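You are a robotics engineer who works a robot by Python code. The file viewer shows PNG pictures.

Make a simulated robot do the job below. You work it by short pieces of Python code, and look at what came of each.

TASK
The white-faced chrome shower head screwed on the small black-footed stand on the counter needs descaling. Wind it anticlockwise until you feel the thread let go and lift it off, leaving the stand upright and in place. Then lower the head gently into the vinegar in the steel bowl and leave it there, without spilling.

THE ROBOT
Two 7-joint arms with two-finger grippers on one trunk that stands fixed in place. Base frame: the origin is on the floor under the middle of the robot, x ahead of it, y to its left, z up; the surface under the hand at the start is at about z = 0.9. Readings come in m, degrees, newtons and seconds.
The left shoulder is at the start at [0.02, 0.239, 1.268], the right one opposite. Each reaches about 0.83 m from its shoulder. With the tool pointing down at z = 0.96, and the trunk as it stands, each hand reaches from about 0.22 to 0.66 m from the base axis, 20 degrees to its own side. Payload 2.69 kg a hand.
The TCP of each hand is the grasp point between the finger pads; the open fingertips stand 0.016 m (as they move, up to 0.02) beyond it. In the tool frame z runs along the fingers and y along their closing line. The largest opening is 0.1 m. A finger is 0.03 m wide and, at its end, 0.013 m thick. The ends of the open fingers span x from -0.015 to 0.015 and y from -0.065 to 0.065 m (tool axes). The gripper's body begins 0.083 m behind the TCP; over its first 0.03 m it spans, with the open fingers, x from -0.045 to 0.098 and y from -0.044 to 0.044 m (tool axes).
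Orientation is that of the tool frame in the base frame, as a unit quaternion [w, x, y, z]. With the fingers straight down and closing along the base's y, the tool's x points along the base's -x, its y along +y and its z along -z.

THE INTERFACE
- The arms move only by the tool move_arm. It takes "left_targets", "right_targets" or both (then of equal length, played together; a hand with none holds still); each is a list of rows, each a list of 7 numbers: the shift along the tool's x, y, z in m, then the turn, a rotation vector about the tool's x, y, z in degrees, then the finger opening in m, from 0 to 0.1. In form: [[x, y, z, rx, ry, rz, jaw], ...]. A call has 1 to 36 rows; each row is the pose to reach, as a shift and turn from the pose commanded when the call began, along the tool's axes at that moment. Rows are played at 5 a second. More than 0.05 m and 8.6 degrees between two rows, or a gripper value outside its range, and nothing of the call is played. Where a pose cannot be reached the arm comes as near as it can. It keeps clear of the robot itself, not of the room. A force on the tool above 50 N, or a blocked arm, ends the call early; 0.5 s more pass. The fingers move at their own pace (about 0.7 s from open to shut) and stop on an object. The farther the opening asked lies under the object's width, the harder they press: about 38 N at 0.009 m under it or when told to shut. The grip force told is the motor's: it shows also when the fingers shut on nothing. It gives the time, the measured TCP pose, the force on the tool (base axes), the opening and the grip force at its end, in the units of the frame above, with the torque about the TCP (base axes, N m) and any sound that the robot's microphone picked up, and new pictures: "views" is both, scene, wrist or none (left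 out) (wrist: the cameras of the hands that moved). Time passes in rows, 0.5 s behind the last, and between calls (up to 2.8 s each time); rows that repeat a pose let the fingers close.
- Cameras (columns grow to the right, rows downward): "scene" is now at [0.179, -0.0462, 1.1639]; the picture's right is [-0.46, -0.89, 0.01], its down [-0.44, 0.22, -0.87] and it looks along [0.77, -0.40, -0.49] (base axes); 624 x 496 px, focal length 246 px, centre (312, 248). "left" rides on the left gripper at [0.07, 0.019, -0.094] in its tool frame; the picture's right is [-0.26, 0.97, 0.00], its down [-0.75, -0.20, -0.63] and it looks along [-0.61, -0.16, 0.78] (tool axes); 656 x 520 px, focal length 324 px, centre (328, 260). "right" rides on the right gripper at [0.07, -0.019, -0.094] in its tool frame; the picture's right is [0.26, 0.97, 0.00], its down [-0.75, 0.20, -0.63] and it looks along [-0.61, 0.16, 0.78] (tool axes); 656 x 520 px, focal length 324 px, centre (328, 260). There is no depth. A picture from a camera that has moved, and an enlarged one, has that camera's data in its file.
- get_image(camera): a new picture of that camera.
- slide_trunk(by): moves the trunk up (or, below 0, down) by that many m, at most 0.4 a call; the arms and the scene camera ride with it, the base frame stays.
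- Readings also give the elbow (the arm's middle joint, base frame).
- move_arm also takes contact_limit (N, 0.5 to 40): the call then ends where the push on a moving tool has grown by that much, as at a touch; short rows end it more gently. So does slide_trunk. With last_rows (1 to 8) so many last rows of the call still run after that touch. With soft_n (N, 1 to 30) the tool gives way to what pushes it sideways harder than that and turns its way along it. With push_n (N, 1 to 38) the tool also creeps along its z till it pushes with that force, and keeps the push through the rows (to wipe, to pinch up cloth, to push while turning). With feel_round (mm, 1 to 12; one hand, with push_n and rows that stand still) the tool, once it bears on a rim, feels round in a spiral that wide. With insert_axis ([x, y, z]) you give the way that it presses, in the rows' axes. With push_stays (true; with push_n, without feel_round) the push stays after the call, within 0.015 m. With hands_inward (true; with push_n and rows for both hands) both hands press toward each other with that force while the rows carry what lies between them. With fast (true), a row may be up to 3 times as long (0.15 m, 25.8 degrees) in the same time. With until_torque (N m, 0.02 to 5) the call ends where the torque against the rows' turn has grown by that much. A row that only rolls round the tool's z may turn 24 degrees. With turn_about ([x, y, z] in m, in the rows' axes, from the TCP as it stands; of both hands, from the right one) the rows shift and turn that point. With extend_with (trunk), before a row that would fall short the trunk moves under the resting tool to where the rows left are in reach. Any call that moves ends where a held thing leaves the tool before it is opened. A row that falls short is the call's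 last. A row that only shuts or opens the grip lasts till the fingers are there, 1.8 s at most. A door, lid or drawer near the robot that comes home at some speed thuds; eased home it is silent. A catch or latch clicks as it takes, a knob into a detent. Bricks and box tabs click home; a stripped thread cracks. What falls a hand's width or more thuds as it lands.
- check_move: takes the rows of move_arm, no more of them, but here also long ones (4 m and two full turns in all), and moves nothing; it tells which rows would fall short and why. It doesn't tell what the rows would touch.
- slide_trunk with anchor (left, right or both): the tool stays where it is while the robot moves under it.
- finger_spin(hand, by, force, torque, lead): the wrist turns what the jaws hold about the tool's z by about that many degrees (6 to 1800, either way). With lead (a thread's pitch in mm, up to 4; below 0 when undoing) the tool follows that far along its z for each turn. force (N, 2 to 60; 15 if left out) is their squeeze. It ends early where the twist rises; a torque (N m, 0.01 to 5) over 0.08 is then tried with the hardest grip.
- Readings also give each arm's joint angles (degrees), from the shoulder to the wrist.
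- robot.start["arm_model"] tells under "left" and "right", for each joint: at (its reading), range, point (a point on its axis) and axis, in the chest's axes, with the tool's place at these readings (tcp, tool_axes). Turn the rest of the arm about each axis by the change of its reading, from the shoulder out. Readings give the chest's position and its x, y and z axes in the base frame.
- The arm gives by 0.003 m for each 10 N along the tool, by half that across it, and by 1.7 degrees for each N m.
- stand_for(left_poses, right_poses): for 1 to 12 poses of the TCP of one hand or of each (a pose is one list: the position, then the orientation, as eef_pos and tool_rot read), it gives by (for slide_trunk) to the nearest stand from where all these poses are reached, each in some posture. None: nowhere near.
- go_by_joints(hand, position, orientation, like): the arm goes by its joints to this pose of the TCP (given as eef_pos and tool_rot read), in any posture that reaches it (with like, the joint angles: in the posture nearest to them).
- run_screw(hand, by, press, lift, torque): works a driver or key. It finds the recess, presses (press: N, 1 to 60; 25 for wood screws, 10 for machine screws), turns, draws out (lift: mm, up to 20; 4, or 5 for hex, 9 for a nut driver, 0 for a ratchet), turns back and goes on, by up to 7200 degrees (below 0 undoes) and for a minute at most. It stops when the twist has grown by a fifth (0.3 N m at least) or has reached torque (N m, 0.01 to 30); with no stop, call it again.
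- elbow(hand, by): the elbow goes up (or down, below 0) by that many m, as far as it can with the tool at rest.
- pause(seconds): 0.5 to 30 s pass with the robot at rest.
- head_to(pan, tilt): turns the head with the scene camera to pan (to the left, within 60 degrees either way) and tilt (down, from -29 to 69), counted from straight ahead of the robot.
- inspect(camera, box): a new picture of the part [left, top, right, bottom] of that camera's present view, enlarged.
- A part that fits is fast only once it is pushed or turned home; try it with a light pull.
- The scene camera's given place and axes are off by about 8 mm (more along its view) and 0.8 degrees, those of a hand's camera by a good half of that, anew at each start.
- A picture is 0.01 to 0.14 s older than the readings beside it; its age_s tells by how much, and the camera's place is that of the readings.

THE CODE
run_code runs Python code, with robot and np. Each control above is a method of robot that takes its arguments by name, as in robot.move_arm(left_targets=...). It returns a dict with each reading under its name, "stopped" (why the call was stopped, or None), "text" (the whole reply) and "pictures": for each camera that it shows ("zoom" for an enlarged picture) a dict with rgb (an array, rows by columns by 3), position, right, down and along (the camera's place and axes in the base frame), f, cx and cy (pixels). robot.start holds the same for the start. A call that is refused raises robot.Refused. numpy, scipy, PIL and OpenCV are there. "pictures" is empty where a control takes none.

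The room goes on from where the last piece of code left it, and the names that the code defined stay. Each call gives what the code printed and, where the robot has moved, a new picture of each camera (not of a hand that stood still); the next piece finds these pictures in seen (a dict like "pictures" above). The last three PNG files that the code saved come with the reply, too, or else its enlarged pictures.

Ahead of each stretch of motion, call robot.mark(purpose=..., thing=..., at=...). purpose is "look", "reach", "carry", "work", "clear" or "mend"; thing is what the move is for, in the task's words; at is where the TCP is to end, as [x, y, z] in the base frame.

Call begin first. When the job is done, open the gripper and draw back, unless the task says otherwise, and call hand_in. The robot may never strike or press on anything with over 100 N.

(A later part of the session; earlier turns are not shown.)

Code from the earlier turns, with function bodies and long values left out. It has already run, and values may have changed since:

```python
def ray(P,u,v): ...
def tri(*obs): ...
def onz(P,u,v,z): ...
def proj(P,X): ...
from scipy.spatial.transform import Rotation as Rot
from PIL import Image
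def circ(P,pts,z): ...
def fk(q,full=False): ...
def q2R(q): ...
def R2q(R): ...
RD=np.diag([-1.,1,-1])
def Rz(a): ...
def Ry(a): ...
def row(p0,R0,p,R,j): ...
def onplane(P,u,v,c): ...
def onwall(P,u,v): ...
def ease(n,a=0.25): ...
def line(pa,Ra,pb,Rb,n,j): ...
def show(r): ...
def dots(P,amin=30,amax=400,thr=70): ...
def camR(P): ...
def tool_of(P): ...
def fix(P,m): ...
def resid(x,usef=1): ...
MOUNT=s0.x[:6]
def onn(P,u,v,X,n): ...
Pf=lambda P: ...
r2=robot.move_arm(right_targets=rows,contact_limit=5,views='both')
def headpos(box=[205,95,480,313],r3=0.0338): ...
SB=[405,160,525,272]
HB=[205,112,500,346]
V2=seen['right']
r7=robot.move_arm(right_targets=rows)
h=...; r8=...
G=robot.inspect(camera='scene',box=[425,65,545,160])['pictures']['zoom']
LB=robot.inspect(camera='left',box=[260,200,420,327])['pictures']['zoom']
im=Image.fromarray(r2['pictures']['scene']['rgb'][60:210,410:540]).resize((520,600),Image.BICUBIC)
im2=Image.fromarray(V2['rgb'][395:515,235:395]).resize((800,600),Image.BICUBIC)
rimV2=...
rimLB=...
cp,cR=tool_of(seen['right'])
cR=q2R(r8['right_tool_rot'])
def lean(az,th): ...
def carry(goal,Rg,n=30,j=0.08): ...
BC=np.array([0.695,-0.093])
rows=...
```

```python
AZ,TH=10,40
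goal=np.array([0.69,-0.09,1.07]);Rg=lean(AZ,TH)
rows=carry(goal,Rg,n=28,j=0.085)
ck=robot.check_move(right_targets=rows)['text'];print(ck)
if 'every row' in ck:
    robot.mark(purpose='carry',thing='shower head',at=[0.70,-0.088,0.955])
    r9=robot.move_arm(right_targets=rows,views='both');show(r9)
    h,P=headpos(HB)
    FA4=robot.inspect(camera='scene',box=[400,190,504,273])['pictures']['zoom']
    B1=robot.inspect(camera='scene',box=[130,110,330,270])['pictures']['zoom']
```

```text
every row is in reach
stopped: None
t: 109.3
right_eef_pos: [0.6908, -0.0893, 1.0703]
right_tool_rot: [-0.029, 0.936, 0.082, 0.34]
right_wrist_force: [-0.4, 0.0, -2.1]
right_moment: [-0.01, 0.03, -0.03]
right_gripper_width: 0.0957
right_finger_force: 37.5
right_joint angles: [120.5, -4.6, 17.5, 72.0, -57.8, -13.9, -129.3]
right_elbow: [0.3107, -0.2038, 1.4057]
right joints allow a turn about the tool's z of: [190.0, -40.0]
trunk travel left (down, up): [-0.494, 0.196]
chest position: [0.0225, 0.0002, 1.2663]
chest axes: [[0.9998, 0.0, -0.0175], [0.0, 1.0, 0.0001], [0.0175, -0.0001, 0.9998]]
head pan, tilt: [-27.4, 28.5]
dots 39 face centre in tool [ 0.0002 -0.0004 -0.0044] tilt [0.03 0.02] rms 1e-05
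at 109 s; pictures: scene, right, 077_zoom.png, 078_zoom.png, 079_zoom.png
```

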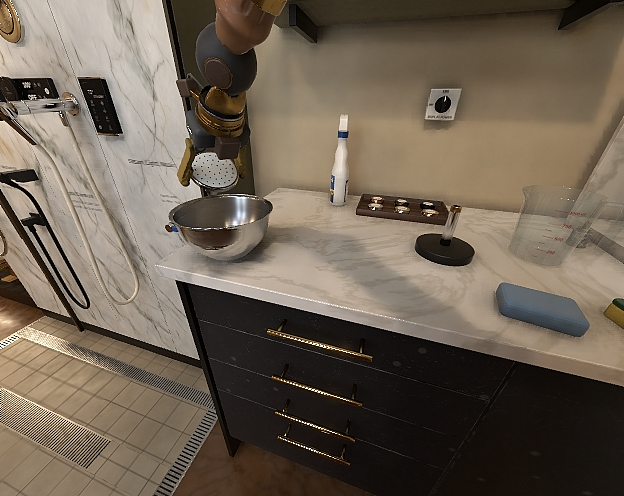

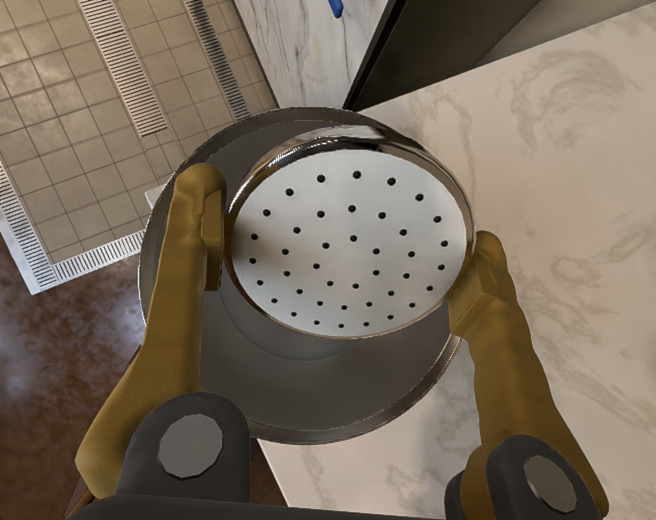

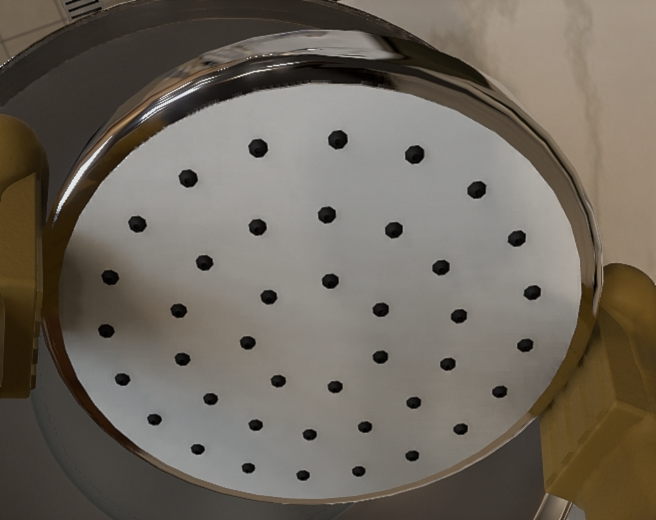

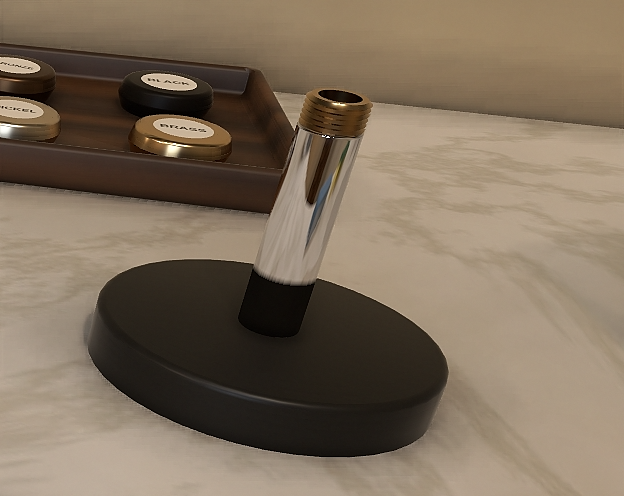

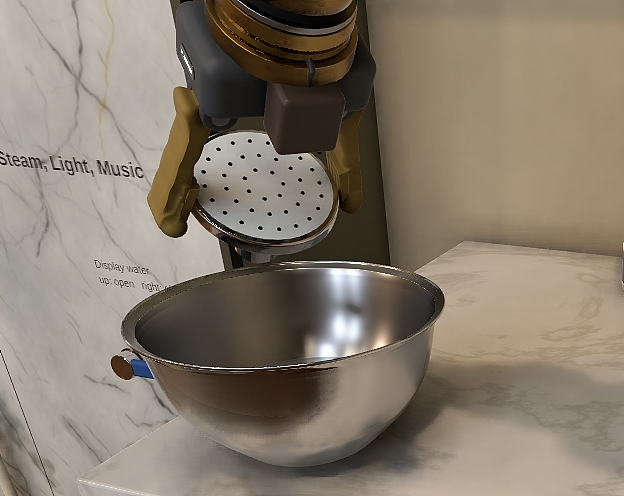

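```python
V4=fix(seen['right'],MOUNT)
ro=[(138,275),(143,235),(160,195),(190,155),(230,126),(270,110),(310,106),(350,110),(385,125),(144,320),(255,438),(300,445),(340,441),(380,427),(415,404),(445,371),(461,343)]
ri=[(255,423),(300,431),(340,427),(380,410),(415,383),(445,345),(300,121),(260,128),(215,151),(156,275)]
lq=[(226,312),(245,338),(275,355),(305,360),(335,354),(360,341)]
for z in (0.985,0.99,0.995,1.0): print(z,circ(V4,ro,z),circ(V4,ri,z))
for z in (0.92,0.925,0.93): print(z,circ(V4,lq,z))
print(tool_of(seen['right']))
robot.inspect(camera='right',box=[190,280,480,460]);
```

```text
0.985 (array([ 0.6835, -0.0963]), np.float64(0.107), 0.0003) (array([ 0.683 , -0.0952]), np.float64(0.0977), 0.0007)
0.99 (array([ 0.6834, -0.0956]), np.float64(0.1044), 0.0003) (array([ 0.6829, -0.0945]), np.float64(0.0953), 0.0007)
0.995 (array([ 0.6833, -0.0948]), np.float64(0.1017), 0.0003) (array([ 0.6828, -0.0937]), np.float64(0.0929), 0.0007)
1.0 (array([ 0.6832, -0.0941]), np.float64(0.0991), 0.0003) (array([ 0.6828, -0.093 ]), np.float64(0.0905), 0.0007)
0.92 (array([ 0.684, -0.095]), np.float64(0.0742), 0.0003)
0.925 (array([ 0.684 , -0.0945]), np.float64(0.0728), 0.0003)
0.93 (array([ 0.6839, -0.0939]), np.float64(0.0715), 0.0003)
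(array([ 0.69196619, -0.09014978,  1.0715104 ]), array([[ 0.75562783,  0.17454153,  0.63131753],
       [ 0.13495678, -0.98464859,  0.11069702],
       [ 0.64094714,  0.00155483, -0.76758344]]))
at 109 s; pictures: 081_zoom.png
```

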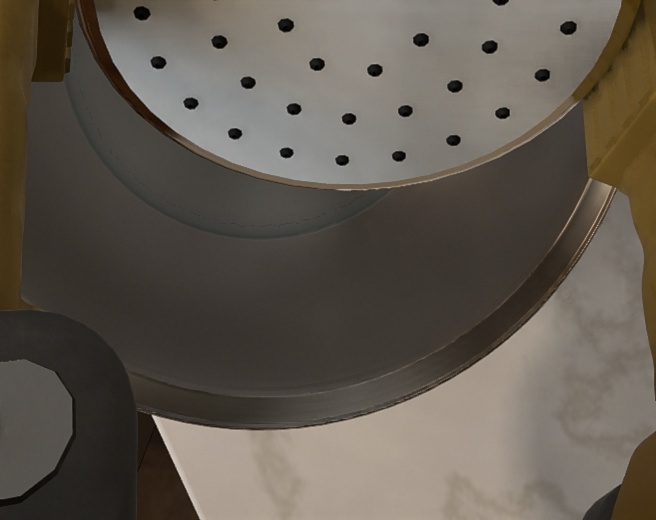

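```python
cp=np.array([0.692,-0.0901,1.0715]);cR=Rg
dz=np.r_[0.003,np.linspace(0.008,0.096,12),0.0995,0.102,0.104,0.104+0.0009*np.arange(1,20)]
rows=[row(cp,cR,cp+np.r_[np.array([0.0021,-0.0025])*min(1,d/0.04),-d],cR,0.085) for d in dz]
ck=robot.check_move(right_targets=rows)['text'];print(ck,len(rows))
if 'every row' in ck:
    robot.mark(purpose='carry',thing='shower head',at=[0.694,-0.093,0.958])
    r10=robot.move_arm(right_targets=rows,contact_limit=2.0,views='both');show(r10)
    h,P=headpos(HB)
    print(tool_of(P)[0])
    LB2=robot.inspect(camera='left',box=[260,200,420,327])['pictures']['zoom']
    B2=robot.inspect(camera='scene',box=[130,110,330,270])['pictures']['zoom']
```

```text
every row is in reach 35
stopped: stopped in row 27 (right hand): the force on the tool changed by as much as was asked; the commanded pose now lies on the row's line, as far along as the tool got
t: 116.9
right_eef_pos: [0.6951, -0.0924, 0.9586]
right_tool_rot: [-0.028, 0.938, 0.085, 0.334]
right_wrist_force: [-0.5, 0.6, -1.0]
right_moment: [0.02, 0.01, -0.02]
right_gripper_width: 0.0957
right_finger_force: 37.8
right_joint angles: [105.5, -8.5, 10.8, 63.0, -74.6, -7.4, -110.4]
right_elbow: [0.3349, -0.1872, 1.3271]
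right joints allow a turn about the tool's z of: [0.0, -50.0]
trunk travel left (down, up): [-0.495, 0.195]
chest position: [0.0222, 0.0005, 1.2683]
chest axes: [[0.9998, 0.0, -0.0174], [0.0, 1.0, 0.0], [0.0174, 0.0, 0.9998]]
head pan, tilt: [-27.4, 28.5]
stopped in row 27 (right hand): the force on the tool changed by as much as was asked; the commanded pose now lies on the row's line, as far along as the tool got
dots 29 face centre in tool [ 0.0002 -0.0004 -0.0044] tilt [-0.14 -0.01] rms 1e-05
[ 0.69484792 -0.09224339  0.95901507]
at 117 s; pictures: scene, right, 084_zoom.png, 085_zoom.png, 086_zoom.png
```

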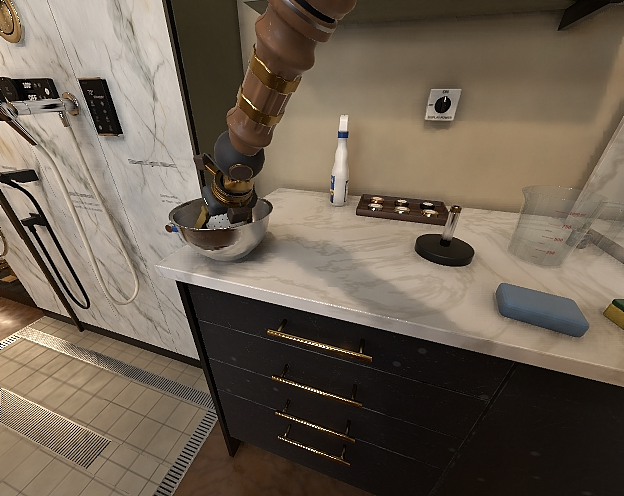

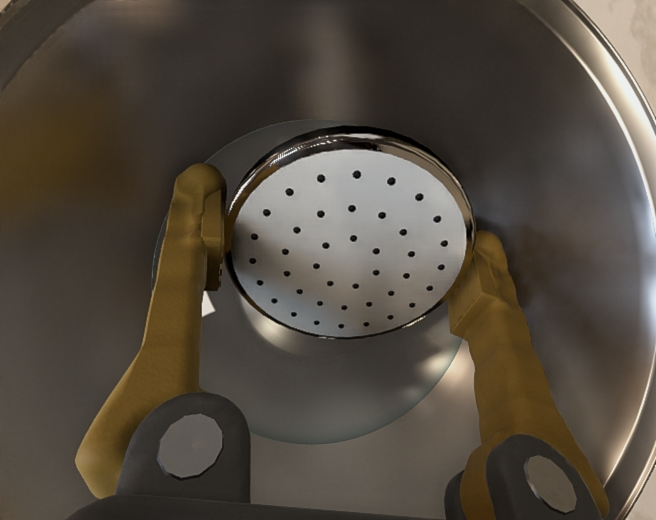

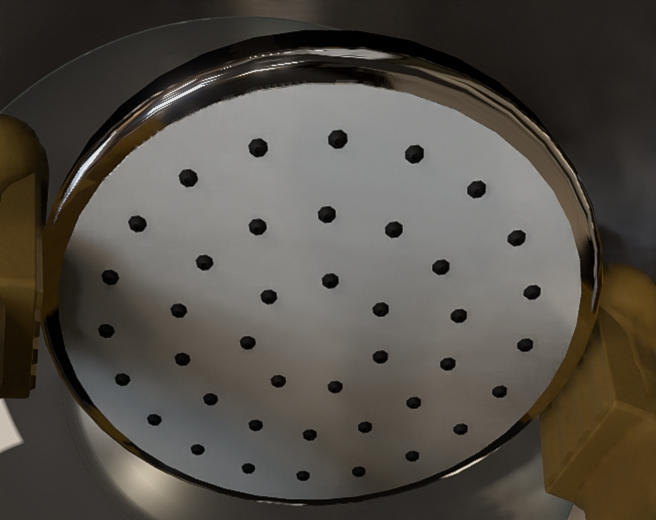

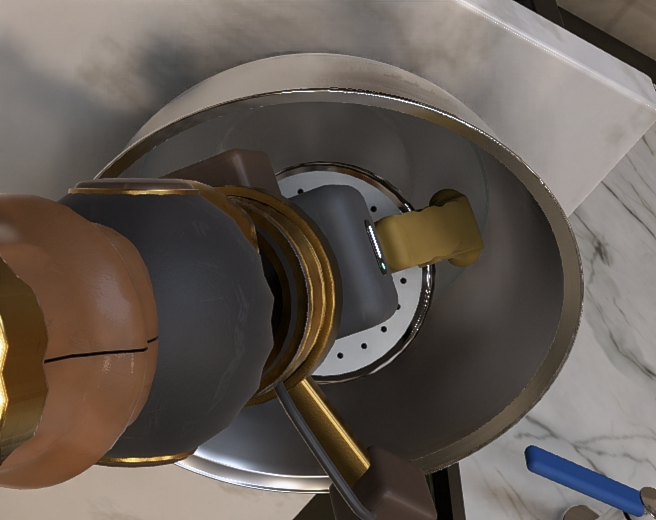

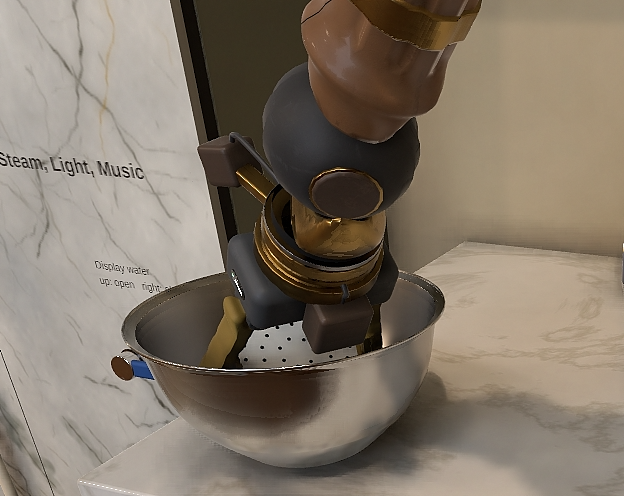

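```python
u=np.array([np.cos(np.radians(AZ)),np.sin(np.radians(AZ)),0]);ez=np.array([0,0,1.])
cp=np.array([0.6948,-0.0923,0.959]);cR=Rg
Bp=cp+0.0282*u-0.0546*ez;rad=np.hypot(0.0282,0.0546);a0=np.arctan2(0.0282,0.0546)
rows=[]
for s_ in ease(12,0.3):
    a=a0+np.radians(16)*s_
    pe=Bp-rad*np.sin(a)*u+rad*np.cos(a)*ez;Re=lean(AZ,TH-8*s_)
    rows.append(row(cp,cR,pe,Re,0.0932))
ck=robot.check_move(right_targets=rows)['text'];print(ck,pe)
if 'every row' in ck:
    robot.mark(purpose='carry',thing='shower head',at=[float(v) for v in pe.round(3)])
    r11=robot.move_arm(right_targets=rows,contact_limit=5.0,views='both');show(r11)
    try: h,P=headpos(HB)
    except Exception as e: print(e)
    print(tool_of(P)[0])
    LB3=robot.inspect(camera='left',box=[260,200,420,327])['pictures']['zoom']
    B3=robot.inspect(camera='scene',box=[130,110,330,270])['pictures']['zoom']
```

```text
every row is in reach [ 0.68105466 -0.09472367  0.94911192]
stopped: stopped in row 8 (right hand): the force on the tool changed by as much as was asked; the commanded pose now lies on the row's line, as far along as the tool got
t: 119.0
right_eef_pos: [0.687, -0.094, 0.9558]
right_tool_rot: [-0.028, 0.95, 0.085, 0.298]
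right_wrist_force: [-0.2, 0.9, -1.8]
right_moment: [0.02, -0.01, -0.01]
right_gripper_width: 0.0957
right_finger_force: 5.7
right_joint angles: [103.8, -2.5, 21.8, 61.9, -70.7, -16.2, -124.3]
right_elbow: [0.3403, -0.2127, 1.3176]
right joints allow a turn about the tool's z of: [150.0, -40.0]
trunk travel left (down, up): [-0.495, 0.195]
chest position: [0.0224, 0.0006, 1.2683]
chest axes: [[0.9998, 0.0, -0.0176], [0.0, 1.0, 0.0], [0.0176, 0.0, 0.9998]]
head pan, tilt: [-27.4, 28.5]
stopped in row 8 (right hand): the force on the tool changed by as much as was asked; the commanded pose now lies on the row's line, as far along as the tool got
dots 24 face centre in tool [ 0.0001 -0.0004 -0.004 ] tilt [ 7.18 -0.08] rms 1e-05
[ 0.68742671 -0.09225934  0.95570927]
at 119 s; pictures: scene, right, 090_zoom.png, 091_zoom.png, 092_zoom.png
```

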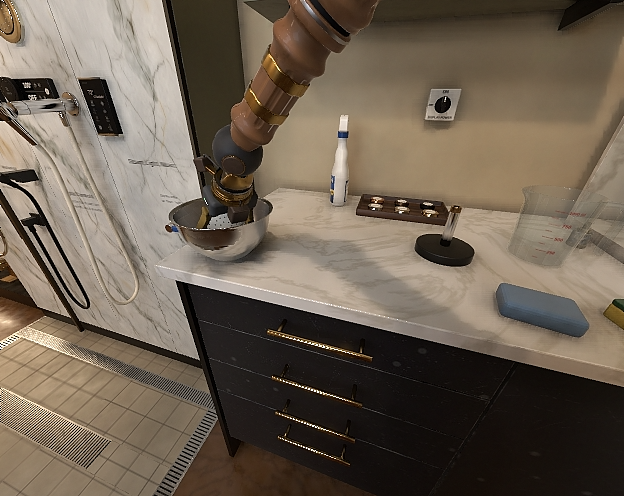

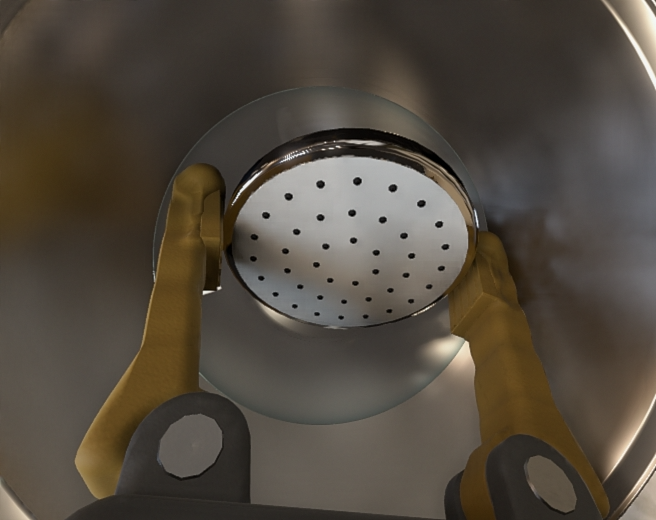

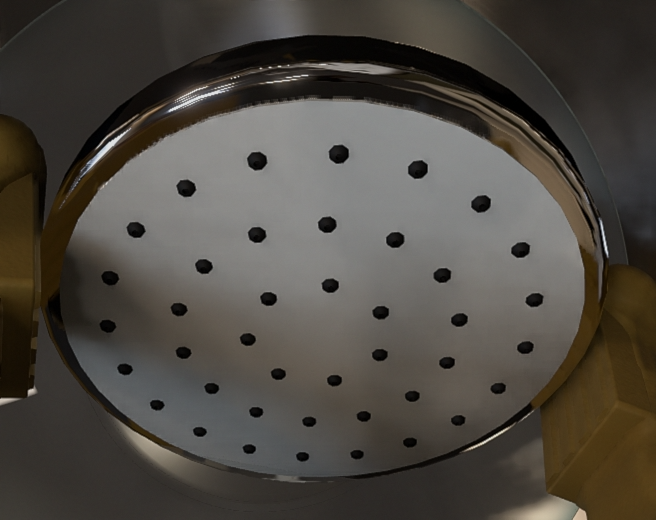

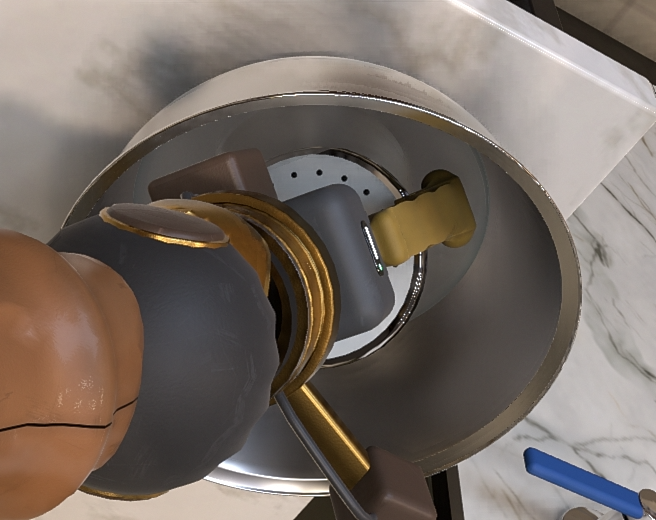

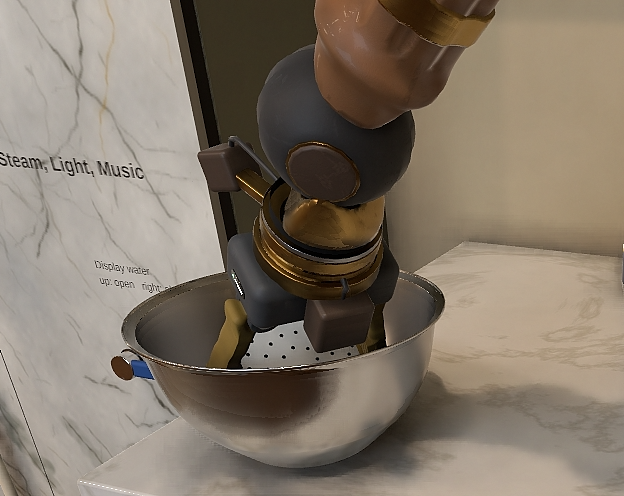

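```python
cp=np.array([0.6872,-0.093,0.9557]);cR=lean(AZ,35)
rows=[]
for s_ in ease(10,0.3):
    pe=cp-0.0065*s_*u-0.009*s_*ez
    rows.append(row(cp,cR,pe,lean(AZ,35-2.5*s_),0.0932))
ck=robot.check_move(right_targets=rows)['text'];print(ck,pe)
if 'every row' in ck:
    robot.mark(purpose='carry',thing='shower head',at=[float(v) for v in pe.round(3)])
    r12=robot.move_arm(right_targets=rows,contact_limit=10.0,views='both');show(r12)
    try: h,P=headpos(HB)
    except Exception as e: print(e)
    print(tool_of(r12['pictures']['right'])[0])
    LB4=robot.inspect(camera='left',box=[260,200,420,327])['pictures']['zoom']
    B4=robot.inspect(camera='scene',box=[130,110,330,270])['pictures']['zoom']
```

```text
every row is in reach [ 0.68079875 -0.09412871  0.9467    ]
stopped: None
t: 121.2
right_eef_pos: [0.6807, -0.0958, 0.9456]
right_tool_rot: [-0.025, 0.957, 0.083, 0.278]
right_wrist_force: [-1.3, -0.5, 0.1]
right_moment: [0.0, -0.03, 0.0]
right_gripper_width: 0.0948
right_finger_force: 5.9
right_joint angles: [102.5, -1.2, 24.6, 61.1, -68.8, -19.4, -128.4]
right_elbow: [0.3431, -0.2173, 1.3122]
right joints allow a turn about the tool's z of: [170.0, -40.0]
trunk travel left (down, up): [-0.495, 0.195]
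chest position: [0.0219, 0.0006, 1.2683]
chest axes: [[0.9999, 0.0, -0.0172], [0.0, 1.0, 0.0], [0.0172, 0.0, 0.9999]]
head pan, tilt: [-27.4, 28.5]
dots 17 face centre in tool [ 0.0356 -0.0229 -0.094 ] tilt [0. 0.] rms 0.0
[ 0.67995802 -0.09526921  0.94779513]
at 121 s; pictures: scene, right, 096_zoom.png, 097_zoom.png, 098_zoom.png
```

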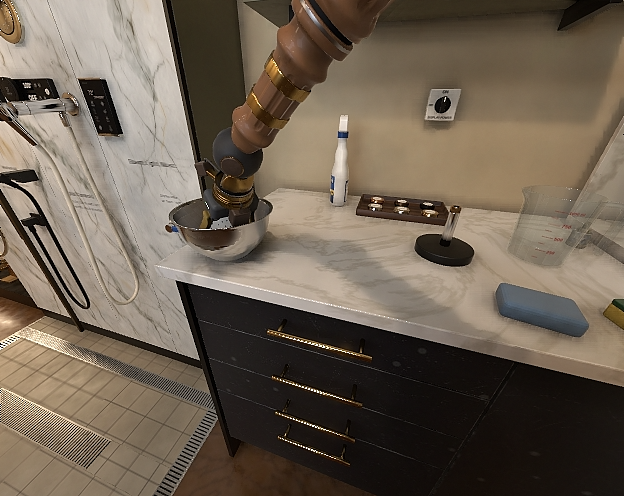

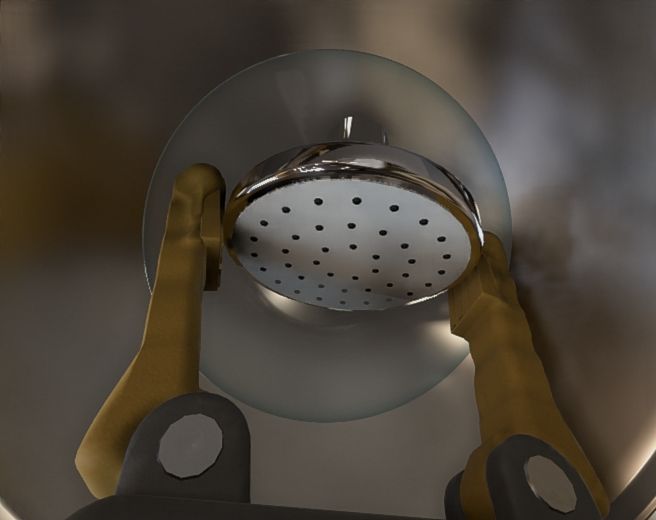

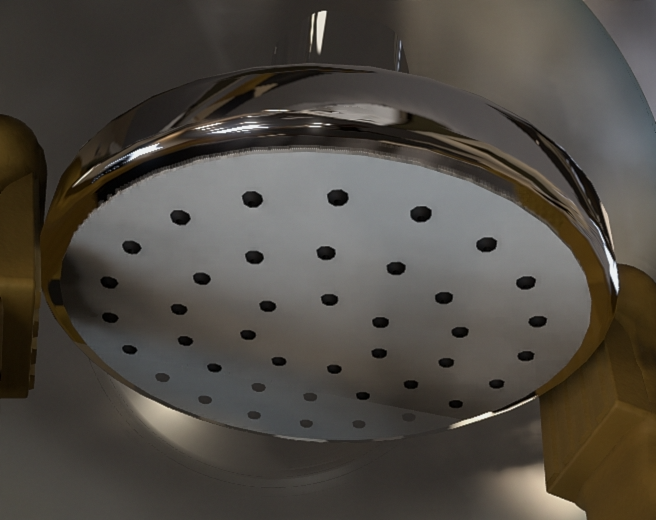

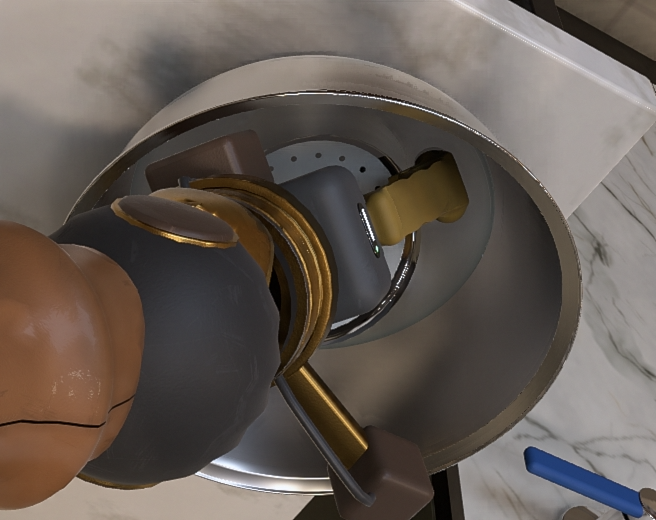

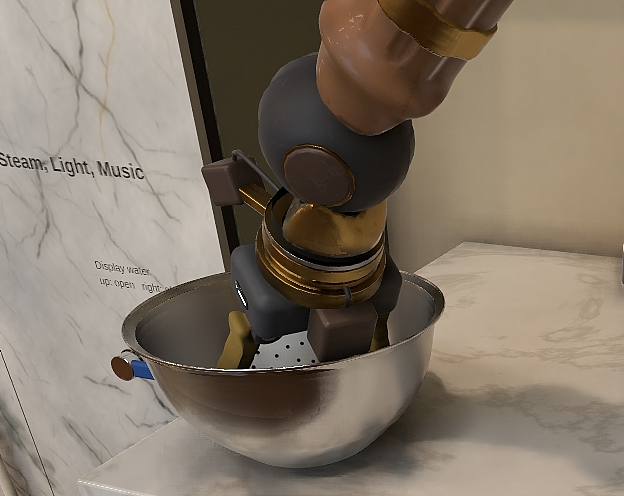

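```python
cp=np.array([0.6805,-0.095,0.9467]);cR=lean(AZ,32.5)
end=np.array([0.60,-0.17,1.15])
c=[cp,cp+[0,0,0.09],cp+[-0.01,-0.005,0.16],end]
rows=[row(cp,cR,cp,cR,0.1)]
for t in ease(18,0.5):
    p=(1-t)**3*c[0]+3*t*(1-t)**2*c[1]+3*t*t*(1-t)*c[2]+t**3*c[3]
    rows.append(row(cp,cR,p,cR,0.1))
ck=robot.check_move(right_targets=rows)['text'];print(ck)
if 'every row' in ck:
    robot.mark(purpose='clear',thing='shower head',at=[float(v) for v in end])
    r13=robot.move_arm(right_targets=rows,views='both');show(r13)
    LB5=robot.inspect(camera='left',box=[240,180,440,340])['pictures']['zoom']
    B5=robot.inspect(camera='scene',box=[140,170,300,297])['pictures']['zoom']
    FA5=robot.inspect(camera='scene',box=SB)['pictures']['zoom']
```

```text
every row is in reach
stopped: None
t: 125.7
right_eef_pos: [0.5977, -0.169, 1.1507]
right_tool_rot: [-0.023, 0.956, 0.084, 0.279]
right_wrist_force: [0.3, 0.6, -0.4]
right_moment: [-0.01, -0.01, -0.02]
right_gripper_width: 0.1
right_finger_force: 0.1
right_joint angles: [138.7, 16.4, 26.3, 97.3, -67.7, -26.6, -130.9]
right_elbow: [0.2478, -0.319, 1.4848]
right joints allow a turn about the tool's z of: [310.0, -40.0]
trunk travel left (down, up): [-0.495, 0.195]
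chest position: [0.0213, 0.0001, 1.2687]
chest axes: [[0.9999, 0.0, -0.0173], [0.0, 1.0, 0.0], [0.0173, 0.0, 0.9999]]
head pan, tilt: [-27.4, 28.5]
at 126 s; pictures: scene, right, 102_zoom.png, 103_zoom.png, 104_zoom.png
```

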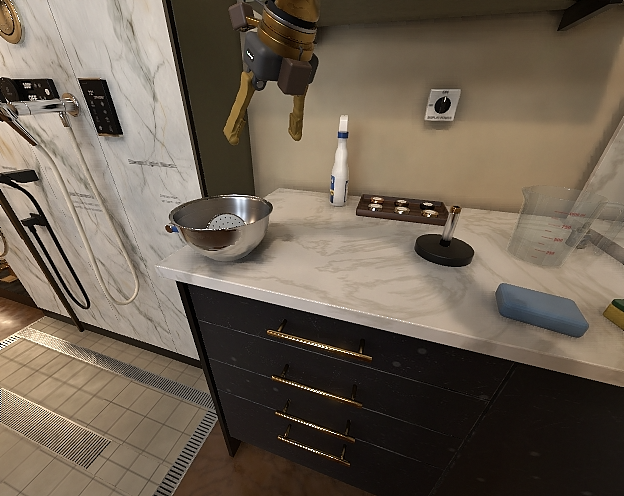

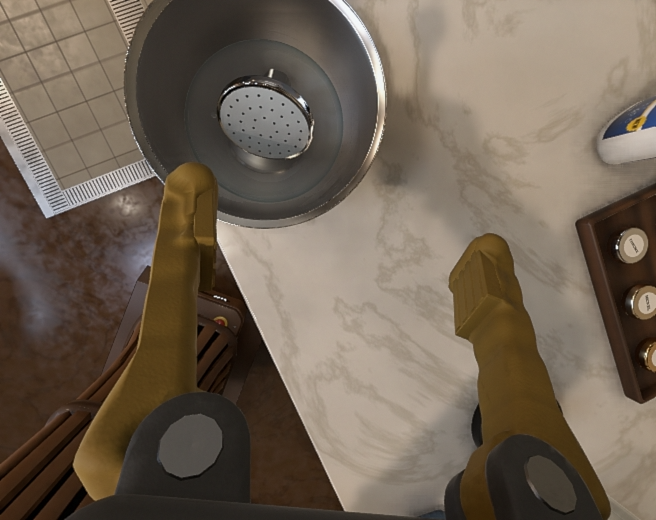

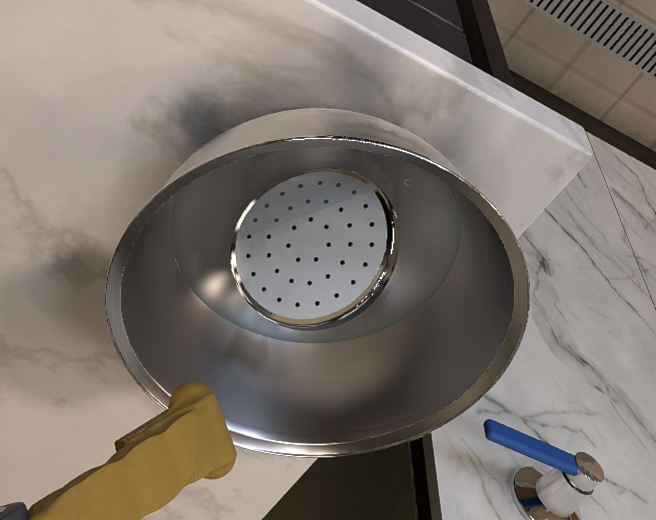

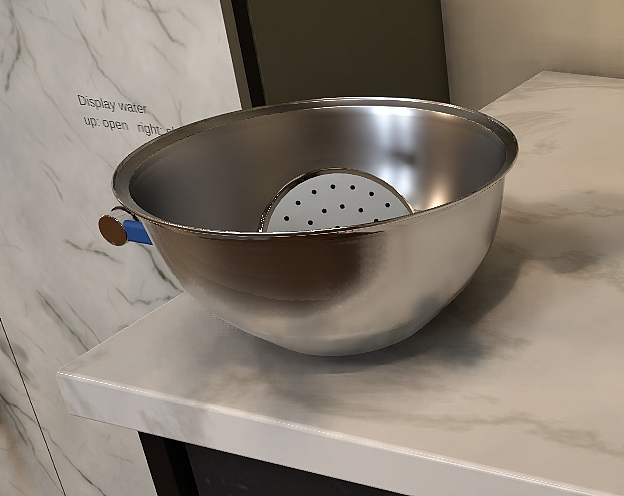

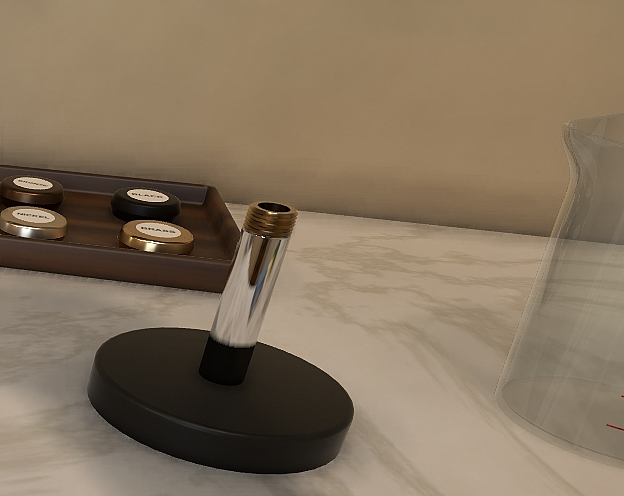

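```python
E1=robot.inspect(camera='left',box=[240,180,440,340]);print(E1['text'])
print(np.abs(E1['pictures']['zoom']['rgb'].astype(float)-LB5['rgb'])[160:340,220:410].mean())
E2=robot.inspect(camera='right',box=[165,30,375,210])
E3=robot.inspect(camera='right',box=[190,100,520,400])
```

```text
3.25 times; it has an f, cx and cy of its own
4.420360623781677
at 126 s; pictures: 106_zoom.png, 107_zoom.png, 108_zoom.png
```

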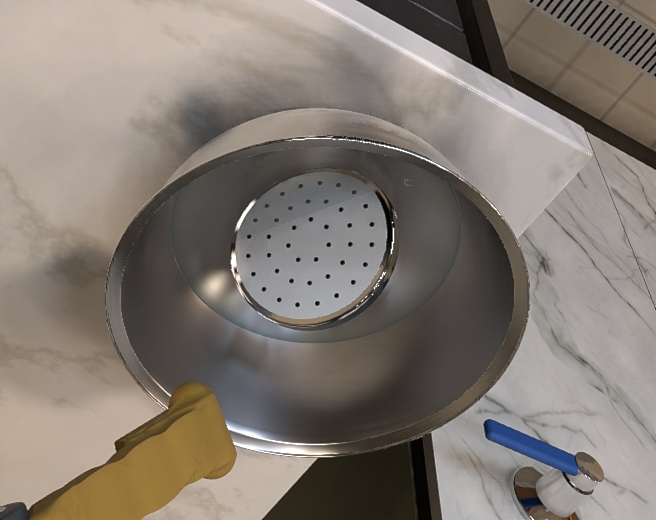

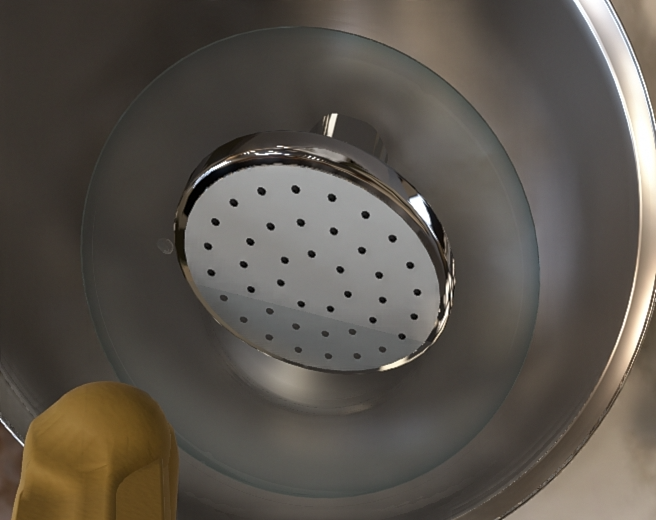

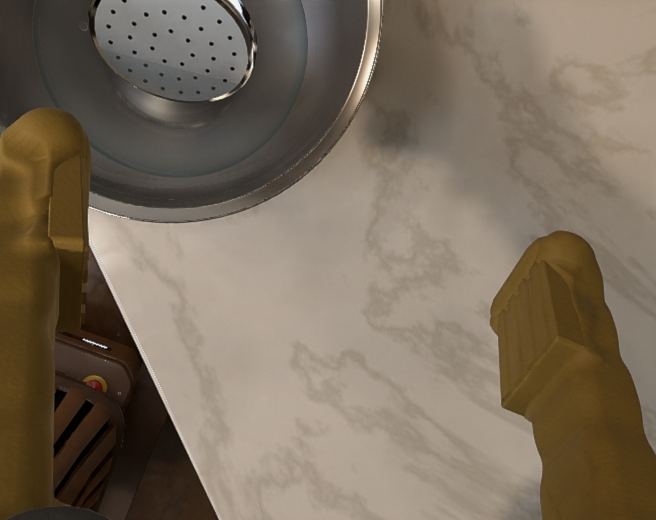

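Request:
hand_in()

```text
Handed in.
```

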